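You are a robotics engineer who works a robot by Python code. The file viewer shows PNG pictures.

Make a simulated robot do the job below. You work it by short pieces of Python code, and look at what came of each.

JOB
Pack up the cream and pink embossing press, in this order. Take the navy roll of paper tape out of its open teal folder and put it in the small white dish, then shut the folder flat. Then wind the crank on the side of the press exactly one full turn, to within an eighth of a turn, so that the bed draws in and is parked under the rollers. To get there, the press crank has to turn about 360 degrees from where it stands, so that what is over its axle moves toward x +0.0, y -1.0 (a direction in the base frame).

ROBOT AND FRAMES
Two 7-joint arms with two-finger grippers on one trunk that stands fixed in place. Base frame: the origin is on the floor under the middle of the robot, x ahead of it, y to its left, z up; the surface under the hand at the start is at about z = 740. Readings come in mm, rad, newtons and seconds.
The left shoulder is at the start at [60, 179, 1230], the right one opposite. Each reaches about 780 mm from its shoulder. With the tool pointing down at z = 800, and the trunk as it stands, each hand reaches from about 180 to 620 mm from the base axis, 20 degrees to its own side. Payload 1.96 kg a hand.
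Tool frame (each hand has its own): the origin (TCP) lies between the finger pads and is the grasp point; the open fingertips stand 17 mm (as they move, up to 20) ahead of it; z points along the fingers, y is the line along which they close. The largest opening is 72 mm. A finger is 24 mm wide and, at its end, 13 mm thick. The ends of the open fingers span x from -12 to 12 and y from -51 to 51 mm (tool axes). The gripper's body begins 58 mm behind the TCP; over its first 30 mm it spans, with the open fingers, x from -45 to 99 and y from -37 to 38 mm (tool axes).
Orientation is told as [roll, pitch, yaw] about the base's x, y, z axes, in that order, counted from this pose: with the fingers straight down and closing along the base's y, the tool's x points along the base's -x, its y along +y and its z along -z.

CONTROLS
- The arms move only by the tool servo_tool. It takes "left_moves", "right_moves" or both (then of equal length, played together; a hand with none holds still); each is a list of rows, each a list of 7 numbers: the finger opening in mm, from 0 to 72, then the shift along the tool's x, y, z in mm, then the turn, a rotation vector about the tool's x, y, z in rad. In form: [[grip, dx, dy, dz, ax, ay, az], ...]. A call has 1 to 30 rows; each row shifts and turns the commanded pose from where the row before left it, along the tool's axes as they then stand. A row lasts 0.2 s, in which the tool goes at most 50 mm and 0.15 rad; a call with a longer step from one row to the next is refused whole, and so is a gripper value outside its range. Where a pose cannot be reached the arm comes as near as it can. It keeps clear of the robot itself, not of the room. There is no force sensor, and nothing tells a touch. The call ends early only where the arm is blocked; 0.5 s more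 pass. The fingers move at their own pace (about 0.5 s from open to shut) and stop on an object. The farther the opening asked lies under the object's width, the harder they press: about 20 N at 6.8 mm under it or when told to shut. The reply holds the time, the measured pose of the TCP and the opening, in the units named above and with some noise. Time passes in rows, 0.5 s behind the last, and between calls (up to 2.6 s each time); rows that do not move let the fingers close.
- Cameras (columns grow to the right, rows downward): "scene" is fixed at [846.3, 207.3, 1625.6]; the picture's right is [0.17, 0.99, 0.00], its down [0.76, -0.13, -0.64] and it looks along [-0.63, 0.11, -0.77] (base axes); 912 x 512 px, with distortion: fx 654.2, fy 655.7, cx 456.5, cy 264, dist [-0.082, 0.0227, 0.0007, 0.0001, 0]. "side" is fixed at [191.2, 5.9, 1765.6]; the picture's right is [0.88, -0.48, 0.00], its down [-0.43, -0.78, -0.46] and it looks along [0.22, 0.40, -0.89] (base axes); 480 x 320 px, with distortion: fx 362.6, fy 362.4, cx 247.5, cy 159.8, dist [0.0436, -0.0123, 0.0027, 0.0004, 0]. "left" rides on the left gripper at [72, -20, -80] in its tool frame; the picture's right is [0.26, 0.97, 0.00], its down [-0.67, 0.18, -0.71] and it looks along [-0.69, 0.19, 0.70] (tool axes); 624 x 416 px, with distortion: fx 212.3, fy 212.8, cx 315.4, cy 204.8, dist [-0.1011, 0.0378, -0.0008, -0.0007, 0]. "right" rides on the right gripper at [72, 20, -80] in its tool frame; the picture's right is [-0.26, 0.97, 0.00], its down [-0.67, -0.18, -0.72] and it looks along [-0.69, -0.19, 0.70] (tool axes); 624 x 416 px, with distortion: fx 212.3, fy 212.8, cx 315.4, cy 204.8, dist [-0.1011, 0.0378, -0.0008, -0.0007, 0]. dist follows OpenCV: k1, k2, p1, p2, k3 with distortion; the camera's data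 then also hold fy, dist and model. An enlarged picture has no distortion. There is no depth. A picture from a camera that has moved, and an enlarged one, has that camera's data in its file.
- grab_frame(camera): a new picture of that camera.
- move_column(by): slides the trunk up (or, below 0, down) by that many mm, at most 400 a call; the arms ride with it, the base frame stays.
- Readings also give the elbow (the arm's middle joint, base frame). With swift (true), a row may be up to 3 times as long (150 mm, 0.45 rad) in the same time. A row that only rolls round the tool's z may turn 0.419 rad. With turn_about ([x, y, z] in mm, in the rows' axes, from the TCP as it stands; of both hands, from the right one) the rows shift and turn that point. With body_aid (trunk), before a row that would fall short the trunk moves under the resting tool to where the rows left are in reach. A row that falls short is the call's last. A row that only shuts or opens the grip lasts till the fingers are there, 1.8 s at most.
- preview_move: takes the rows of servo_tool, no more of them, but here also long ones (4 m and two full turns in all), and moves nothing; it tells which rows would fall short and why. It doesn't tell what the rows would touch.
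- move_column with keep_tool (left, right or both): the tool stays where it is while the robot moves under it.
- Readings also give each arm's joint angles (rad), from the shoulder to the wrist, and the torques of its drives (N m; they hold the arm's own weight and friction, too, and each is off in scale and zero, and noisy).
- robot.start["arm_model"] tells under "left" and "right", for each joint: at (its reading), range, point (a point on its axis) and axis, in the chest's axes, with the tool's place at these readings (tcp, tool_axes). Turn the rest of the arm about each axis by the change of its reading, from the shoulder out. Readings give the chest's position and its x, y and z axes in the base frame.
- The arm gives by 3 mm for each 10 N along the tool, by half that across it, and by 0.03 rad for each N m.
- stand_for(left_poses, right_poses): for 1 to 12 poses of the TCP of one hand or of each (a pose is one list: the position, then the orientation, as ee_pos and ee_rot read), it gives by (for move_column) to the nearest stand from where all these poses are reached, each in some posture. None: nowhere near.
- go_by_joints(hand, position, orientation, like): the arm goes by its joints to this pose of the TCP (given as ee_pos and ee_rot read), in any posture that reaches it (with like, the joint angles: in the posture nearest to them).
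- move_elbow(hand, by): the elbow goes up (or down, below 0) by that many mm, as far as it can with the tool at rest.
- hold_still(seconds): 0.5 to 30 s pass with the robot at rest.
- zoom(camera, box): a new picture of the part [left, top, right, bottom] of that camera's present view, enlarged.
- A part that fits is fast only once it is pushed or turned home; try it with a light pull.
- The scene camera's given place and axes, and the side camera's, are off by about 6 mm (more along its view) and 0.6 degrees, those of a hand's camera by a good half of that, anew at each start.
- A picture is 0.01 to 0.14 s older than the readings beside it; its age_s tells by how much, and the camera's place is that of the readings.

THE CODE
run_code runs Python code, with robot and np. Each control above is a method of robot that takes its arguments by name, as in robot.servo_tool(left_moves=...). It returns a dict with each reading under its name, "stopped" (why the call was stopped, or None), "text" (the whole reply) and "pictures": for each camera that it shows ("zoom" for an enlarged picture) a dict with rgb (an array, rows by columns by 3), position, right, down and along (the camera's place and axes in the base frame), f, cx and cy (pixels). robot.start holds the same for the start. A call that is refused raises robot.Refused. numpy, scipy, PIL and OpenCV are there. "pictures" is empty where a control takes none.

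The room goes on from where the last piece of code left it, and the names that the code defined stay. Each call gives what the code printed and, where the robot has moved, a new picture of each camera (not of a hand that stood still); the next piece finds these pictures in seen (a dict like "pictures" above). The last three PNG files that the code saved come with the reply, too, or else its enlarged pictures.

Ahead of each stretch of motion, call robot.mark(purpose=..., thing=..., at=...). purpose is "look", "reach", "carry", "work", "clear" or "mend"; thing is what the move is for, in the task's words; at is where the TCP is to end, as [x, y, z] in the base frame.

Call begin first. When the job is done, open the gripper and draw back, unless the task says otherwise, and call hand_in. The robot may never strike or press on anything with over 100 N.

Request:
begin()

```text
The code runs in /workdir/runs/start0.
time: 0.0
left_ee_pos: [345.7, 415.9, 1130.0]
left_ee_rot: [0.0, 0.0, -0.003]
left_width: 72.0
left_joint angles: [0.66, 0.25, -0.037, 1.977, 0.012, 0.913, -0.703]
left_joint torques: [0.26, -14.27, -0.45, -5.31, -0.02, 0.04, 0.01]
left_elbow: [134.4, 240.7, 1483.4]
right_ee_pos: [398.6, 52.7, 1127.0]
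right_ee_rot: [0.002, -0.001, 0.001]
right_width: 72.1
right_joint angles: [-0.613, 0.377, -0.016, 1.803, 0.007, 0.96, 0.593]
right_joint torques: [-0.27, -9.28, -0.28, -6.85, -0.24, 0.05, -0.27]
right_elbow: [170.3, -103.3, 1466.0]
trunk travel left (down, up): [-775.0, 215.0]
chest position: [2.0, 1.2, 1229.6]
chest axes: [[1.0, 0.0, -0.0014], [0.0, 1.0, -0.0012], [0.0014, 0.0012, 1.0]]
at 0 s; pictures: scene, right, left, side
```

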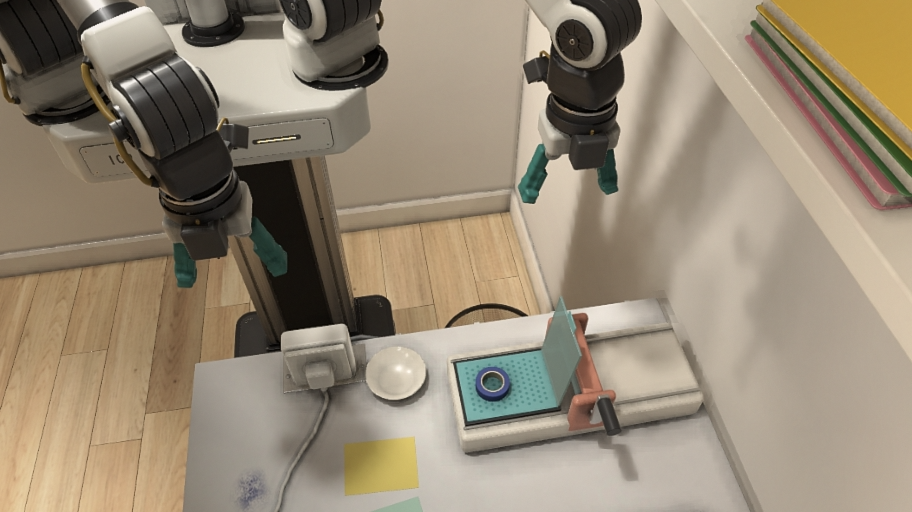

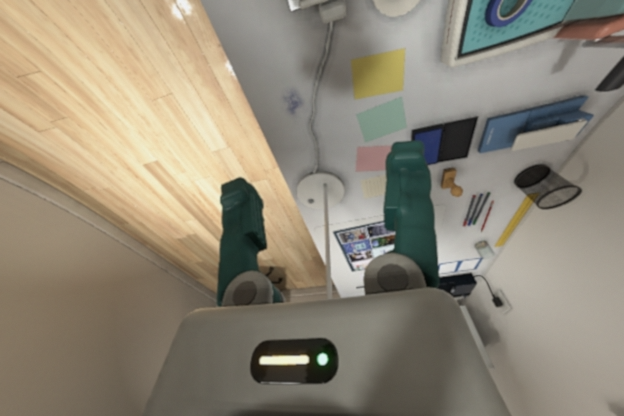

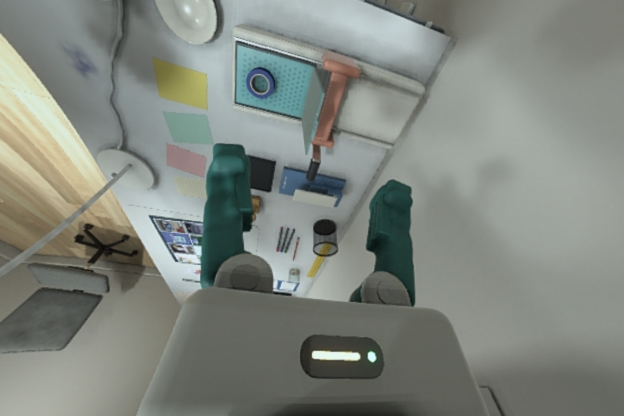

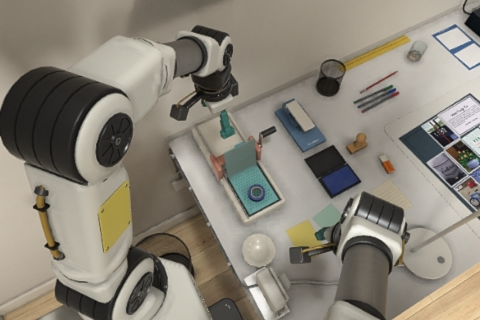

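```python
import json
print(robot.start.keys())
print(robot.start['arm_model'])
for k,v in robot.start['pictures'].items():
    print(k,{a:b for a,b in v.items() if a!='rgb'})
z1=robot.zoom(camera='scene',box=[430,280,720,470])
z2=robot.zoom(camera='side',box=[180,100,300,230])
z3=robot.zoom(camera='left',box=[210,10,430,190])
for z in (z1,z2,z3):
    print(z['text'])
    print({a:b for a,b in z['pictures']['zoom'].items() if a!='rgb'}, z['pictures']['zoom']['rgb'].shape)
```

```text
dict_keys(['stopped', 'text', 'time', 'left_ee_pos', 'left_ee_rot', 'left_width', 'left_joint angles', 'left_joint torques', 'left_elbow', 'right_ee_pos', 'right_ee_rot', 'right_width', 'right_joint angles', 'right_joint torques', 'right_elbow', 'trunk travel left (down, up)', 'chest position', 'chest axes', 'pictures', 'arm_model'])
{'left': {'at': [0.65904, 0.25011, -0.03718, 1.97798, 0.01187, 0.91281, -0.70267], 'range': [[-2.25147, 2.25147], [-0.31416, 2.70526], [-2.56563, 2.56563], [0.03491, 2.56563], [-2.86234, 2.86234], [-2.00713, 0.95993], [-3.00197, 3.00197]], 'point': [[58.5, 177.1, -99.3], [58.3, 177.0, 0.7], [74.1, 189.2, 79.2], [136.5, 239.1, 253.9], [213.4, 303.7, 220.2], [342.3, 412.8, 90.5], [342.4, 412.9, 20.5]], 'axis': [[-0.0014, -0.0012, 1.0], [-0.6124, 0.7906, 0.0002], [-0.1943, -0.1503, -0.9693], [-0.6405, 0.7679, 0.0093], [-0.6053, -0.5122, 0.6094], [-0.646, 0.7633, -0.0001], [-0.0022, -0.0018, 1.0]], 'slides': [False, False, False, False, False, False, False], 'tcp': [342.7, 413.1, -97.5], 'tool_axes': [[-1.0, 0.0003, -0.0022], [0.0003, 1.0, 0.0018], [0.0022, 0.0018, -1.0]]}, 'right': {'at': [-0.61191, 0.37717, -0.01623, 1.80362, 0.00698, 0.95923, 0.59271], 'range': [[-2.25147, 2.25147], [-0.31416, 2.70526], [-2.56563, 2.56563], [0.03491, 2.56563], [-2.86234, 2.86234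], [-2.00713, 0.95993], [-3.00197, 3.00197]], 'point': [[58.5, -180.0, -99.8], [58.3, -180.1, 0.2], [82.6, -163.0, 75.6], [166.0, -105.3, 238.7], [250.4, -48.1, 209.8], [395.4, 49.5, 88.2], [395.6, 49.6, 18.2]], 'axis': [[0.0014, 0.0012, -1.0], [-0.5744, 0.8185, 0.0002], [0.3002, 0.2104, 0.9304], [-0.562, 0.8271, -0.0057], [0.6807, 0.4585, -0.5713], [-0.5587, 0.8294, 0.0001], [0.0029, 0.002, -1.0]], 'slides': [False, False, False, False, False, False, False], 'tcp': [395.9, 49.9, -99.8], 'tool_axes': [[-1.0, 0.0, -0.0029], [0.0, 1.0, 0.002], [0.0029, 0.002, -1.0]]}}
scene {'position': array([ 846.3,  207.3, 1625.6]), 'right': array([0.1691, 0.9856, 0.    ]), 'down': array([ 0.7589, -0.1302, -0.638 ]), 'along': array([-0.6288,  0.1079, -0.77  ]), 'f': 654.2, 'cx': 456.5, 'cy': 264.0, 'fy': 655.7, 'dist': array([-0.082 ,  0.0227,  0.0007,  0.0001,  0.    ]), 'model': 'radial', 'age_s': 0.022}
right {'position': array([ 327.6,   72.7, 1209.5]), 'right': array([ 2.628e-01,  9.649e-01, -6.000e-04]), 'down': array([ 0.6743, -0.1832,  0.7154]), 'along': array([ 0.6901, -0.1884, -0.6987]), 'f': 212.3, 'cx': 315.4, 'cy': 204.8, 'fy': 212.8, 'dist': array([-0.1011,  0.0378, -0.0008, -0.0007,  0.    ]), 'model': 'radial', 'age_s': 0.035}
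left {'position': array([ 271.9,  396.5, 1207.5]), 'right': array([-0.2609,  0.9654, -0.001 ]), 'down': array([0.6753, 0.1832, 0.7144]), 'along': array([ 0.6899,  0.1857, -0.6997]), 'f': 212.3, 'cx': 315.4, 'cy': 204.8, 'fy': 212.8, 'dist': array([-0.1011,  0.0378, -0.0008, -0.0007,  0.    ]), 'model': 'radial', 'age_s': 0.016}
side {'position': array([ 191.2,    5.9, 1765.6]), 'right': array([ 0.876 , -0.4824,  0.    ]), 'down': array([-0.4293, -0.7795, -0.4561]), 'along': array([ 0.22  ,  0.3996, -0.8899]), 'f': 362.6, 'cx': 247.5, 'cy': 159.8, 'fy': 362.4, 'dist': array([ 0.0436, -0.0123,  0.0027,  0.0004,  0.    ]), 'model': 'radial', 'age_s': 0.048}
2.65 times; it has an f, cx and cy of its own
{'position': array([ 846.3,  207.3, 1625.6]), 'right': array([0.1691, 0.9856, 0.    ]), 'down': array([ 0.7589, -0.1302, -0.638 ]), 'along': array([-0.6288,  0.1079, -0.77  ]), 'f': 1735.3, 'cx': 134.8, 'cy': -42.3, 'age_s': 0.022} (514, 912, 3)
2.46 times; it has an f, cx and cy of its own
{'position': array([ 191.2,    5.9, 1765.6]), 'right': array([ 0.876 , -0.4824,  0.    ]), 'down': array([-0.4293, -0.7795, -0.4561]), 'along': array([ 0.22  ,  0.3996, -0.8899]), 'f': 893.4, 'cx': 258.3, 'cy': 147.3, 'age_s': 0.048} (320, 480, 3)
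2.14 times; it has an f, cx and cy of its own
{'position': array([ 271.9,  396.5, 1207.5]), 'right': array([-0.2609,  0.9654, -0.001 ]), 'down': array([0.6753, 0.1832, 0.7144]), 'along': array([ 0.6899,  0.1857, -0.6997]), 'f': 454.6, 'cx': 300.7, 'cy': 445.5, 'age_s': 0.016} (414, 624, 3)
at 0 s; pictures: 002_zoom.png, 003_zoom.png, 004_zoom.png
```

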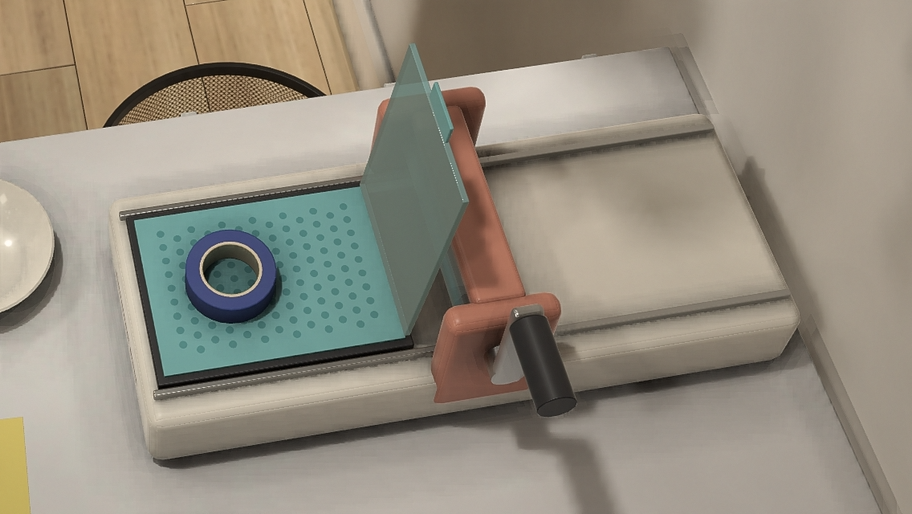

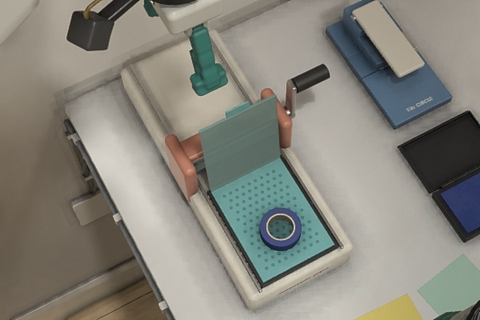

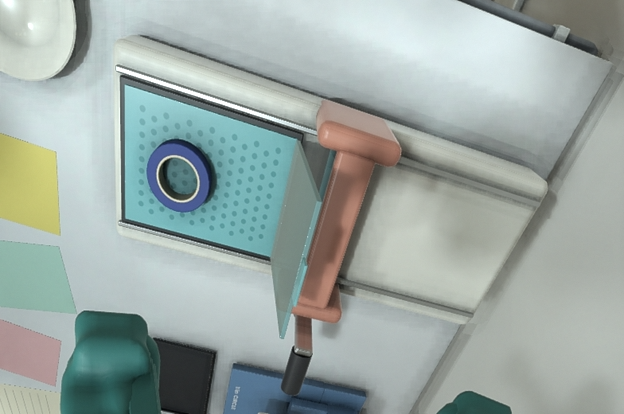

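```python
from PIL import Image
import cv2
P={}
def zz(name,cam,box,scale=1):
    z=robot.zoom(camera=cam,box=box)['pictures']['zoom']
    P[name]=z
    im=Image.fromarray(z['rgb'])
    if scale!=1: im=im.resize((im.width*scale,im.height*scale),Image.BICUBIC)
    im.save(name+'.png')
    print(name,{a:b for a,b in z.items() if a!='rgb'},z['rgb'].shape)
P['s0']=z1['pictures']['zoom'];P['d0']=z2['pictures']['zoom'];P['l0']=z3['pictures']['zoom']
zz('s1','scene',[520,285,650,445])
zz('d1','side',[205,115,285,185],2)
zz('l1','left',[285,45,375,190],2)
```

```text
s1 {'position': array([ 846.3,  207.3, 1625.6]), 'right': array([0.1691, 0.9856, 0.    ]), 'down': array([ 0.7589, -0.1302, -0.638 ]), 'along': array([-0.6288,  0.1079, -0.77  ]), 'f': 2076.9, 'cx': 44.0, 'cy': -66.7, 'age_s': 0.022} (514, 912, 3)
d1 {'position': array([ 191.2,    5.9, 1765.6]), 'right': array([ 0.876 , -0.4824,  0.    ]), 'down': array([-0.4293, -0.7795, -0.4561]), 'along': array([ 0.22  ,  0.3996, -0.8899]), 'f': 1656.4, 'cx': 251.3, 'cy': 204.9, 'age_s': 0.048} (320, 480, 3)
l1 {'position': array([ 271.9,  396.5, 1207.5]), 'right': array([-0.2609,  0.9654, -0.001 ]), 'down': array([0.6753, 0.1832, 0.7144]), 'along': array([ 0.6899,  0.1857, -0.6997]), 'f': 573.2, 'cx': 269.8, 'cy': 453.7, 'age_s': 0.016} (414, 624, 3)
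at 0 s; pictures: s1.png, d1.png, l1.png
```

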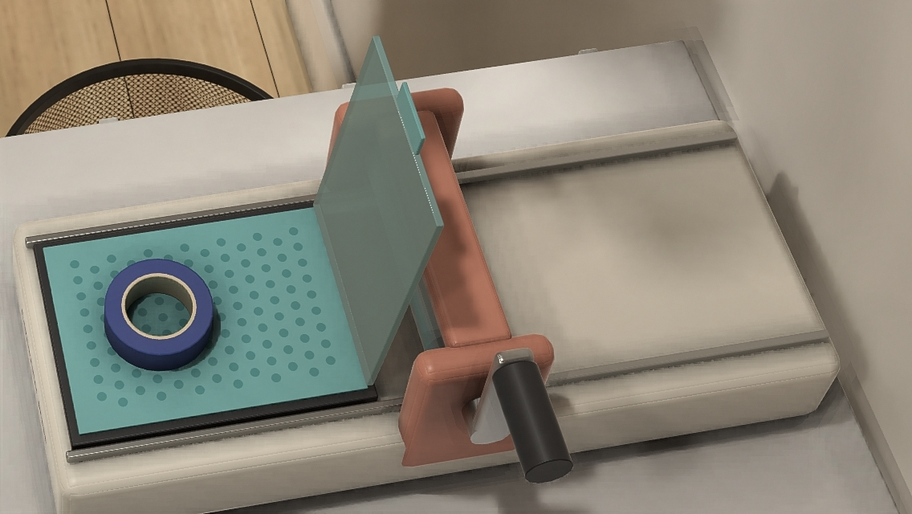

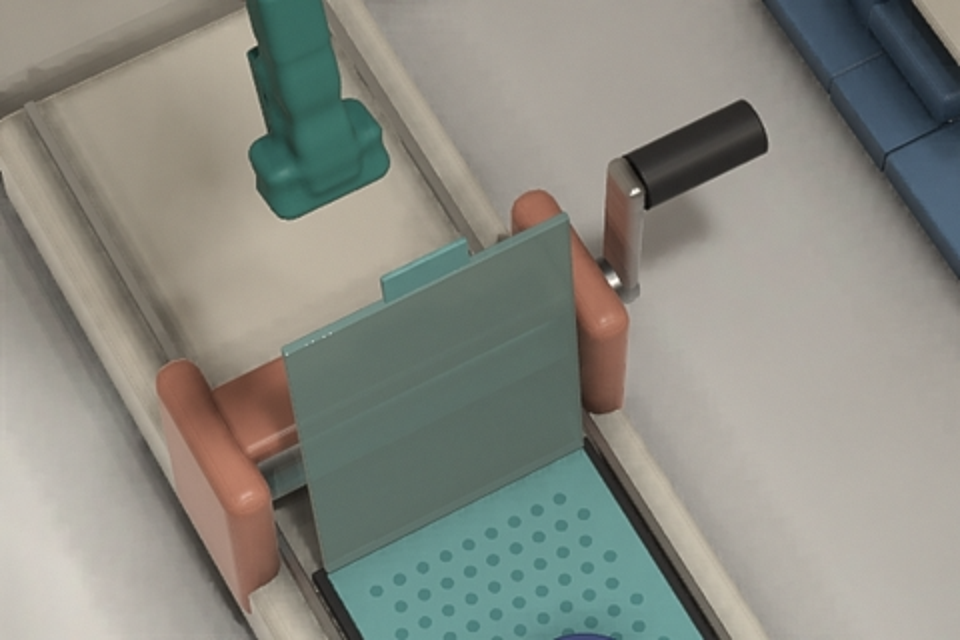

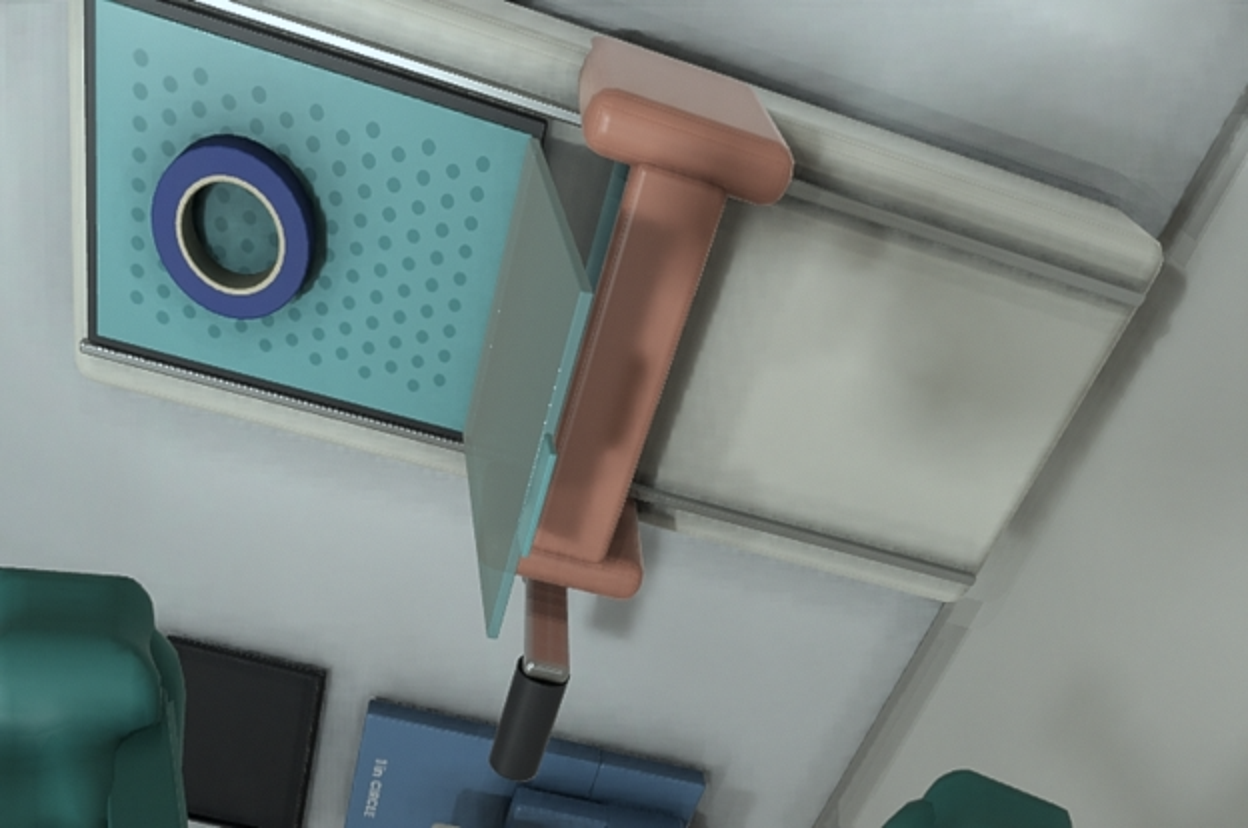

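```python
def ray(p,uv):
    u,v=uv
    if 'dist' in p:
        K=np.array([[p['f'],0,p['cx']],[0,p['fy'],p['cy']],[0,0,1]])
        x,y=cv2.undistortPoints(np.array([[[u,v]]],float),K,np.array(p['dist']))[0,0]
    else:
        x=(u-p['cx'])/p['f'];y=(v-p['cy'])/p['f']
    d=np.array(p['along'])+x*np.array(p['right'])+y*np.array(p['down'])
    return np.array(p['position'],float),d/np.linalg.norm(d)
def proj(p,X):
    X=np.array(X,float)-p['position']
    c=np.array([X@p['right'],X@p['down'],X@p['along']])
    if 'dist' in p:
        K=np.array([[p['f'],0,p['cx']],[0,p['fy'],p['cy']],[0,0,1]])
        return cv2.projectPoints(c[None],np.zeros(3),np.zeros(3),K,np.array(p['dist']))[0][0,0]
    return np.array([p['cx']+p['f']*c[0]/c[2],p['cy']+p['f']*c[1]/c[2]])
def tri(obs,name=''):
    A=np.zeros((3,3));b=np.zeros(3);R=[]
    for n,uv in obs:
        o,d=ray(P[n],uv);M=np.eye(3)-np.outer(d,d);A+=M;b+=M@o;R.append((o,M))
    X=np.linalg.solve(A,b)
    print(name,X.round(1),[ (M@(X-o)).round(1).tolist() for o,M in R])
    return X
def onz(n,uv,z):
    o,d=ray(P[n],uv);return o+d*(z-o[2])/d[2]
def onx(n,uv,x):
    o,d=ray(P[n],uv);return o+d*(x-o[0])/d[0]
h=lambda u,v:(u/2,v/2)
tri([('s1',(376,38)),('d1',h(285,350)),('l1',h(587,293))],'lid top near')
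tri([('s1',(441,225)),('d1',h(566,214)),('l1',h(492,637))],'lid top far')
tri([('s1',(315,205)),('d1',h(327,572)),('l1',h(533,138))],'hinge near')
tri([('s1',(368,388)),('d1',h(584,447)),('l1',h(466,436))],'hinge far')
tri([('s1',(159,306)),('d0',(280,226)),('l1',h(231,234))],'tape top')
tri([('s1',(549,470)),('d1',h(754,126)),('l1',h(512,765))],'handle end')
tri([('s1',(514,356)),('d1',h(625,175)),('l1',h(546,670))],'arm top')
tri([('s0',(135,220)),('d0',(261,285)),('l0',(126,85))],'folder front near')
tri([('s0',(163,375)),('d0',(335,246)),('l0',(125,220))],'folder front far')
tri([('s1',(405,84)),('d1',h(383,277)),('l1',h(552,452))],'tab near')
tri([('s1',(422,138)),('d1',h(464,240)),('l1',h(526,555))],'tab far')
zz('s2','scene',[340,330,520,430])
zz('d2','side',[230,175,300,275],2)
zz('r1','right',[330,0,560,70],2)
```

```text
lid top near [354.2 431.2 925.1] [[-0.3, -2.0, -0.5], [0.7, 0.5, 0.4], [-0.4, 1.5, 0.1]]
lid top far [447.3 431.4 925.7] [[-0.4, -2.1, -0.4], [0.8, 0.5, 0.5], [-0.4, 1.7, -0.0]]
hinge near [354.  417.8 797.5] [[-0.2, -2.3, -0.5], [0.9, 1.0, 0.5], [-0.7, 1.4, -0.1]]
hinge far [448.6 417.6 796.4] [[-0.2, -2.1, -0.4], [0.9, 1.0, 0.7], [-0.7, 1.1, -0.2]]
tape top [400.6 333.7 811.1] [[-0.6, -1.7, 0.1], [0.6, 0.1, 0.2], [0.0, 1.6, -0.2]]
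handle end [531.1 457.4 873.4] [[-0.4, -2.3, -0.6], [0.7, 0.6, 0.6], [-0.3, 1.7, 0.0]]
arm top [484.3 457.8 879.1] [[-0.5, -1.9, -0.4], [0.7, 0.0, 0.2], [-0.2, 1.9, 0.2]]
folder front near [352.5 289.4 793.3] [[-0.1, -2.7, -0.2], [2.7, 1.8, 1.0], [-2.6, 0.9, -0.8]]
folder front far [448.1 288.4 796.4] [[0.0, -2.1, -0.2], [1.3, 1.8, 0.9], [-1.3, 0.3, -0.6]]
tab near [387.1 432.4 937.1] [[-0.4, -2.3, -0.5], [0.4, 0.3, 0.3], [-0.0, 2.0, 0.2]]
tab far [413.8 432.3 937.3] [[-0.3, -1.7, -0.4], [0.9, 0.6, 0.5], [-0.6, 1.1, -0.2]]
s2 {'position': array([ 846.3,  207.3, 1625.6]), 'right': array([0.1691, 0.9856, 0.    ]), 'down': array([ 0.7589, -0.1302, -0.638 ]), 'along': array([-0.6288,  0.1079, -0.77  ]), 'f': 3293.2, 'cx': 590.7, 'cy': -328.9, 'age_s': 0.022} (514, 912, 3)
d2 {'position': array([ 191.2,    5.9, 1765.6]), 'right': array([ 0.876 , -0.4824,  0.    ]), 'down': array([-0.4293, -0.7795, -0.4561]), 'along': array([ 0.22  ,  0.3996, -0.8899]), 'f': 1168.3, 'cx': 183.7, 'cy': -49.1, 'age_s': 0.048} (320, 480, 3)
r1 {'position': array([ 327.6,   72.7, 1209.5]), 'right': array([ 2.628e-01,  9.649e-01, -6.000e-04]), 'down': array([ 0.6743, -0.1832,  0.7154]), 'along': array([ 0.6901, -0.1884, -0.6987]), 'f': 543.2, 'cx': -39.1, 'cy': 665.0, 'age_s': 0.035} (414, 624, 3)
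at 0 s; pictures: s2.png, d2.png, r1.png
```

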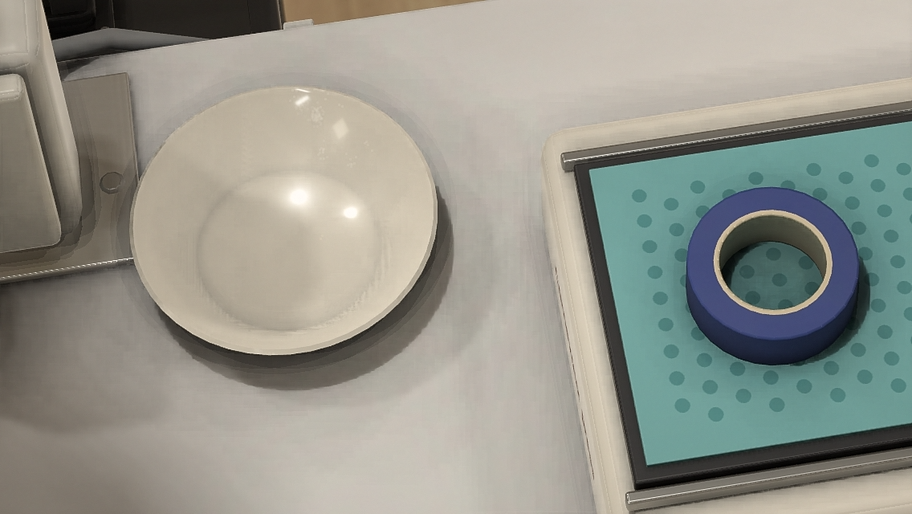

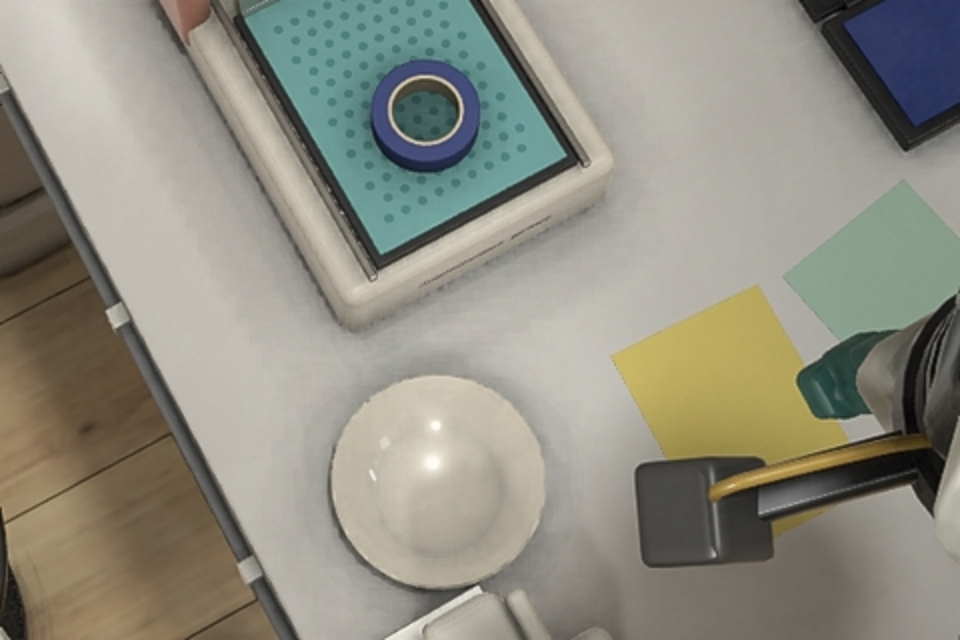

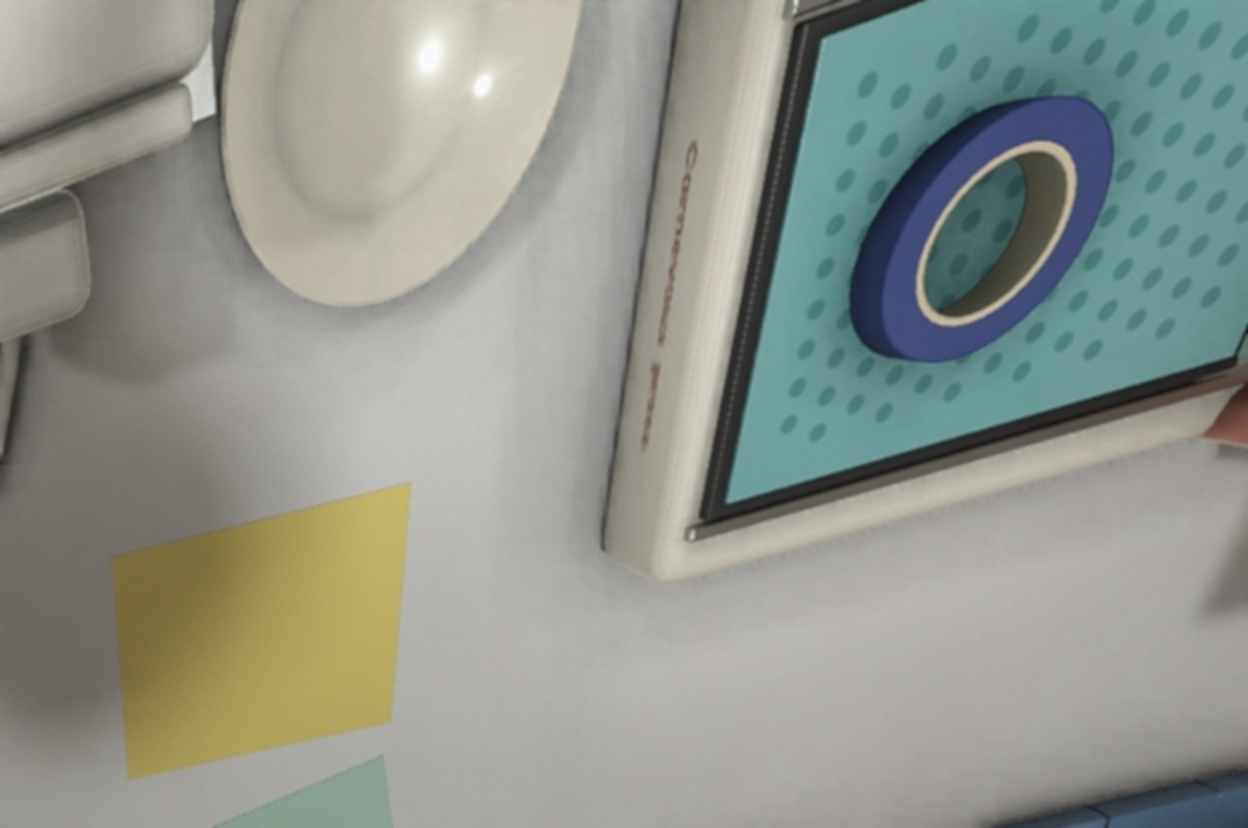

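```python
tri([('s2',(773,262)),('d2',h(426,109)),('l1',h(231,234)),('r1',h(997,234))],'tape top')
tri([('s2',(646,466)),('d2',h(568,157)),('l0',(125,220)),('r1',h(726,503))],'folder front far')
tri([('s2',(590,169)),('d2',h(384,257)),('l0',(126,85)),('r1',h(822,39))],'folder front near')
tri([('s0',(22,417)),('d2',h(757,286)),('r1',h(410,483)),('l0',(56,152))],'yellow corner')
tri([('s2',(285,220)),('d2',h(438,481))],'dish rim centre')
def circ(n,pts,z):
    X=np.array([onz(n,p,z)[:2] for p in pts])
    A=np.c_[2*X,np.ones(len(X))];s=np.linalg.lstsq(A,(X**2).sum(1),rcond=None)[0]
    r=np.sqrt(s[2]+s[0]**2+s[1]**2)
    return s[:2].round(1),round(r,1),np.std(np.linalg.norm(X-s[:2],axis=1)).round(2)
for z in (755,765,775):
    print(z,circ('s2',[(133,230),(292,87),(438,210),(280,355),(170,133),(395,305),(390,120),(175,315)],z),
      circ('d2',[h(332,480),h(440,376),h(545,480),h(440,588)],z),
      circ('r1',[h(222,100),h(245,243),h(350,306),h(470,240),h(550,110),h(580,10)],z))
print('dish bottom',circ('s2',[(198,255),(288,173),(378,245),(288,331)],745))
print('tape',circ('s2',[(687,268),(773,187),(859,260),(775,340)],811), circ('l1',[h(153,215),h(228,148),h(310,240),h(240,319)],811))
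print('tape bottom', [onz('s2',(776,364),z).round(1) for z in (793,796,799)], onz('s2',(775,340),811))
zz('s3','scene',[565,385,635,440])
zz('d3','side',[245,118,285,160],2)
zz('l3','left',[295,125,345,185],2)
```

```text
tape top [401.2 333.9 814.1] [[-1.4, -1.1, 0.6], [1.2, 2.1, 1.0], [1.4, 1.4, 0.2], [-1.2, -2.3, -1.8]]
folder front far [448.8 289.5 798.8] [[-1.1, -1.1, 0.4], [1.8, 2.3, 1.2], [0.2, 0.9, -0.1], [-1.0, -2.1, -1.4]]
folder front near [354.8 289.9 798. ] [[-0.4, -1.5, 0.1], [1.0, 3.5, 1.2], [0.5, 0.3, 0.0], [-1.1, -2.3, -1.3]]
yellow corner [448.6 212.3 762.1] [[4.9, -3.6, -2.3], [-46.2, 10.2, -12.1], [19.4, 0.1, 4.4], [21.9, -6.7, 10.1]]
dish rim centre [332.  200.7 754.7] [[0.4, -1.4, -0.2], [-0.4, 1.4, 0.2]]
755 (array([330.2, 202.1]), np.float64(46.0), np.float64(0.58)) (array([332.8, 199.5]), np.float64(45.8), np.float64(0.18)) (array([334.2, 204.5]), np.float64(46.8), np.float64(0.54))
765 (array([336.1, 202.1]), np.float64(45.4), np.float64(0.57)) (array([331.4, 197.6]), np.float64(45.3), np.float64(0.17)) (array([334.1, 201.6]), np.float64(45.8), np.float64(0.53))
775 (array([342. , 202.2]), np.float64(44.9), np.float64(0.56)) (array([330. , 195.7]), np.float64(44.9), np.float64(0.17)) (array([333.9, 198.7]), np.float64(44.8), np.float64(0.52))
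dish bottom (array([336.5, 201.7]), np.float64(27.2), np.float64(0.03))
tape (array([401.3, 335.4]), np.float64(24.2), np.float64(0.03)) (array([401.5, 332.6]), np.float64(23.9), np.float64(0.06))
tape bottom [array([423.1, 332.5, 793. ]), array([424.6, 332. , 796. ]), array([426.2, 331.6, 799. ])] [425.05642924 331.00596955 811.        ]
s3 {'position': array([ 846.3,  207.3, 1625.6]), 'right': array([0.1691, 0.9856, 0.    ]), 'down': array([ 0.7589, -0.1302, -0.638 ]), 'along': array([-0.6288,  0.1079, -0.77  ]), 'f': 5976.7, 'cx': -866.8, 'cy': -1108.1, 'age_s': 0.022} (514, 912, 3)
d3 {'position': array([ 191.2,    5.9, 1765.6]), 'right': array([ 0.876 , -0.4824,  0.    ]), 'down': array([-0.4293, -0.7795, -0.4561]), 'along': array([ 0.22  ,  0.3996, -0.8899]), 'f': 2761.8, 'cx': 106.7, 'cy': 318.6, 'age_s': 0.048} (320, 480, 3)
l3 {'position': array([ 271.9,  396.5, 1207.5]), 'right': array([-0.2609,  0.9654, -0.001 ]), 'down': array([0.6753, 0.1832, 0.7144]), 'along': array([ 0.6899,  0.1857, -0.6997]), 'f': 1437.9, 'cx': 280.1, 'cy': 547.6, 'age_s': 0.016} (414, 624, 3)
at 0 s; pictures: s3.png, d3.png, l3.png
```

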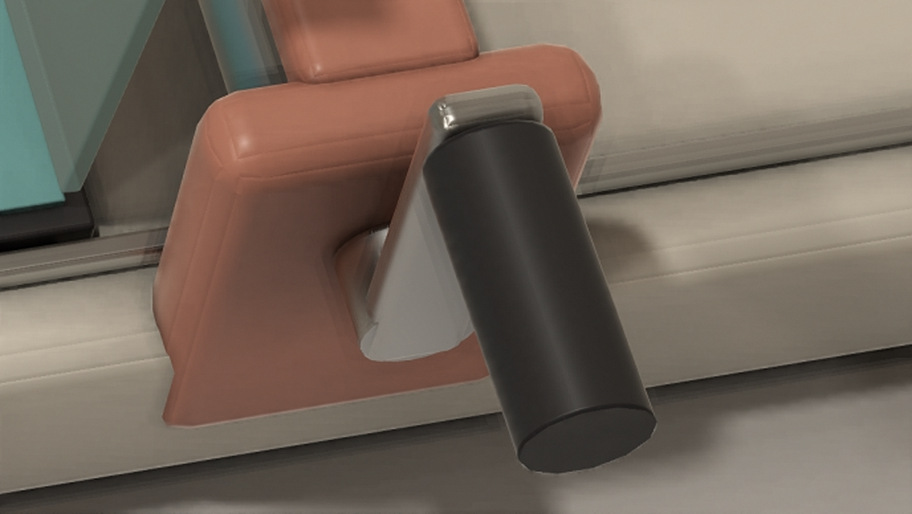

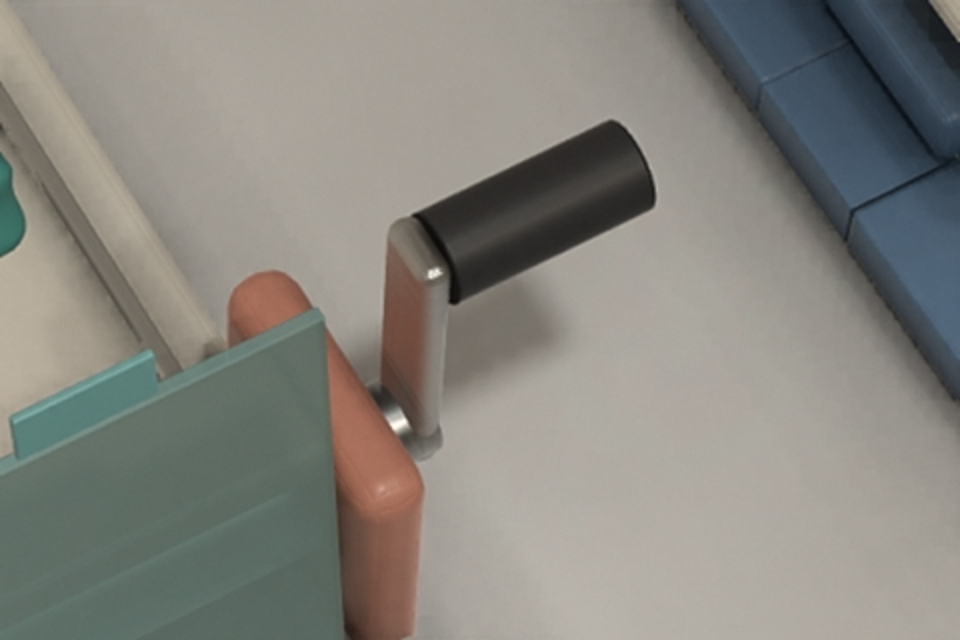

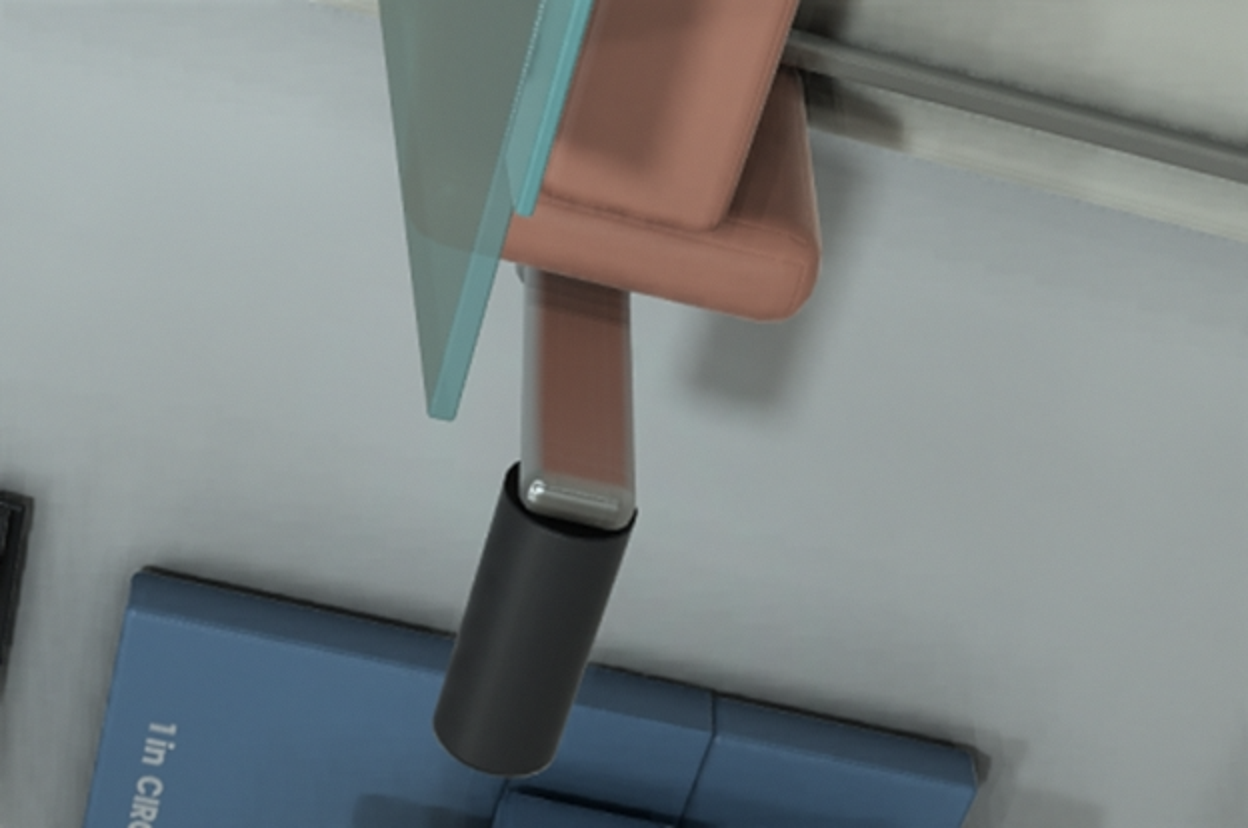

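```python
tri([('s3',(587,438)),('d3',h(632,163)),('l3',h(493,738))],'handle end')
tri([('s3',(445,110)),('d3',h(432,270)),('l3',h(535,490))],'arm top corner')
tri([('s3',(486,100)),('d3',h(418,246)),('l3',h(580,503))],'arm top mid')
tri([('s3',(418,328)),('d3',h(422,418))],'hub outer')
for x in (484,486,487,488,490):
    print(x,onx('s3',(418,328),x).round(1),onx('s3',(400,361),x).round(1),onx('s3',(361,345),x).round(1),onx('d3',h(428,458),x).round(1),onx('d3',h(442,438),x).round(1))
for x in (531,):
    print([onx('s3',p,x).round(1) for p in [(517,455),(657,420),(580,407),(590,470)]])
tri([('s3',(228,122)),('d3',h(385,490))],'cheek top -y')
tri([('s3',(570,70)),('d3',h(265,290)),('l3',h(785,280))],'cheek top +y')
tri([('s2',(22,417))] + [('d2',h(757,286))],'junk')
tri([('s0',(22,417)),('d2',h(757,286))],'junk')
P['sc']=robot.start['pictures']['scene'];P['sd']=robot.start['pictures']['side'];P['lf']=robot.start['pictures']['left'];P['rt']=robot.start['pictures']['right']
tri([('sc',(414,437)),('d2',h(612,356)),('r1',h(410,483)),('l0',(56,152))],'yellow corner')
tri([('sc',(418,488)),('d2',h(757,286)),('r1',h(391,721)),('l0',(59,234))],'yellow corner2')
tri([('s0',(681,45)),('l0',(612,62)),('d0',(65,105))],'table corner')
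tri([('s0',(715,127)),('l1',h(1143,298)),('d1',h(30,103))],'rail end near')
tri([('s0',(790,294)),('l1',h(975,578))],'rail end far')
```

```text
handle end [531.2 457.7 873.1] [[-0.4, -2.1, -0.5], [0.7, 0.5, 0.5], [-0.3, 1.6, 0.0]]
arm top corner [483.9 451.8 879.7] [[-0.4, -2.0, -0.5], [0.7, 0.2, 0.3], [-0.3, 1.8, 0.1]]
arm top mid [483.9 457.7 880.3] [[-0.3, -2.0, -0.5], [0.5, 0.5, 0.4], [-0.3, 1.5, 0.1]]
hub outer [486.2 458.9 813. ] [[0.4, -2.1, -0.8], [-0.4, 2.1, 0.8]]
484 [484.  462.2 809.9] [484.  461.2 799.4] [484.  453.9 807.2] [484.  449.7 809.4] [484.  445.3 824.4]
486 [486.  460.8 814.4] [486.  459.8 803.9] [486.  452.5 811.7] [486.  452.7 802.8] [486.  448.3 818. ]
487 [487.  460.1 816.7] [487.  459.1 806.2] [487.  451.8 814. ] [487.  454.2 799.6] [487.  449.8 814.8]
488 [488.  459.3 818.9] [488.  458.4 808.5] [488.  451.1 816.3] [488.  455.8 796.3] [488.  451.3 811.6]
490 [490.  457.9 823.4] [490.  457.  813.1] [490.  449.8 820.8] [490.  458.8 789.8] [490.  454.3 805.2]
[array([531. , 450.8, 870.5]), array([531. , 469.7, 874.4]), array([531. , 457.2, 882.8]), array([531. , 462.8, 861.4])]
cheek top -y [463.1 433.4 842.6] [[0.2, -1.0, -0.4], [-0.2, 1.0, 0.4]]
cheek top +y [464.4 482.4 844.5] [[-0.0, -2.9, -1.0], [0.1, 1.2, 0.6], [-0.0, 1.6, 0.4]]
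junk [459.  155.  911.9] [[-7.0, 19.5, 1.7], [7.0, -19.5, -1.7]]
junk [476.3 203.6 826.7] [[2.8, -11.6, -1.4], [-2.8, 11.6, 1.4]]
yellow corner [431.7 215.1 739.8] [[-0.8, -0.6, 0.4], [1.1, 2.0, 0.7], [-1.2, -2.3, -1.0], [0.9, 0.9, -0.0]]
yellow corner2 [507.1 210.8 739.7] [[-1.4, -0.5, 0.5], [1.4, 1.7, 0.8], [-1.8, -2.8, -1.5], [1.7, 1.6, 0.2]]
table corner [250.8 655.5 731.2] [[0.6, -8.4, -4.7], [0.4, 4.6, 2.4], [-1.0, 3.8, 2.3]]
rail end near [346.7 630.3 788.9] [[0.3, -3.1, -1.8], [-0.4, 2.0, 1.1], [0.1, 1.1, 0.7]]
rail end far [455.7 630.3 789. ] [[0.1, -2.2, -1.2], [-0.1, 2.2, 1.2]]
at 0 s; pictures: none, as the robot has not moved
```

```python
zz('g1','scene',[500,30,660,220],2)
zz('g2','scene',[140,110,310,300],2)
zz('g3','side',[160,20,260,145],2)
```

```text
g1 {'position': array([ 846.3,  207.3, 1625.6]), 'right': array([0.1691, 0.9856, 0.    ]), 'down': array([ 0.7589, -0.1302, -0.638 ]), 'along': array([-0.6288,  0.1079, -0.77  ]), 'f': 1733.0, 'cx': 123.7, 'cy': 630.2, 'age_s': 0.022} (514, 912, 3)
g2 {'position': array([ 846.3,  207.3, 1625.6]), 'right': array([0.1691, 0.9856, 0.    ]), 'down': array([ 0.7589, -0.1302, -0.638 ]), 'along': array([-0.6288,  0.1079, -0.77  ]), 'f': 1733.7, 'cx': 1080.3, 'cy': 417.0, 'age_s': 0.022} (514, 912, 3)
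g3 {'position': array([ 191.2,    5.9, 1765.6]), 'right': array([ 0.876 , -0.4824,  0.    ]), 'down': array([-0.4293, -0.7795, -0.4561]), 'along': array([ 0.22  ,  0.3996, -0.8899]), 'f': 930.9, 'cx': 335.9, 'cy': 357.9, 'age_s': 0.048} (320, 480, 3)
at 0 s; pictures: g1.png, g2.png, g3.png
```

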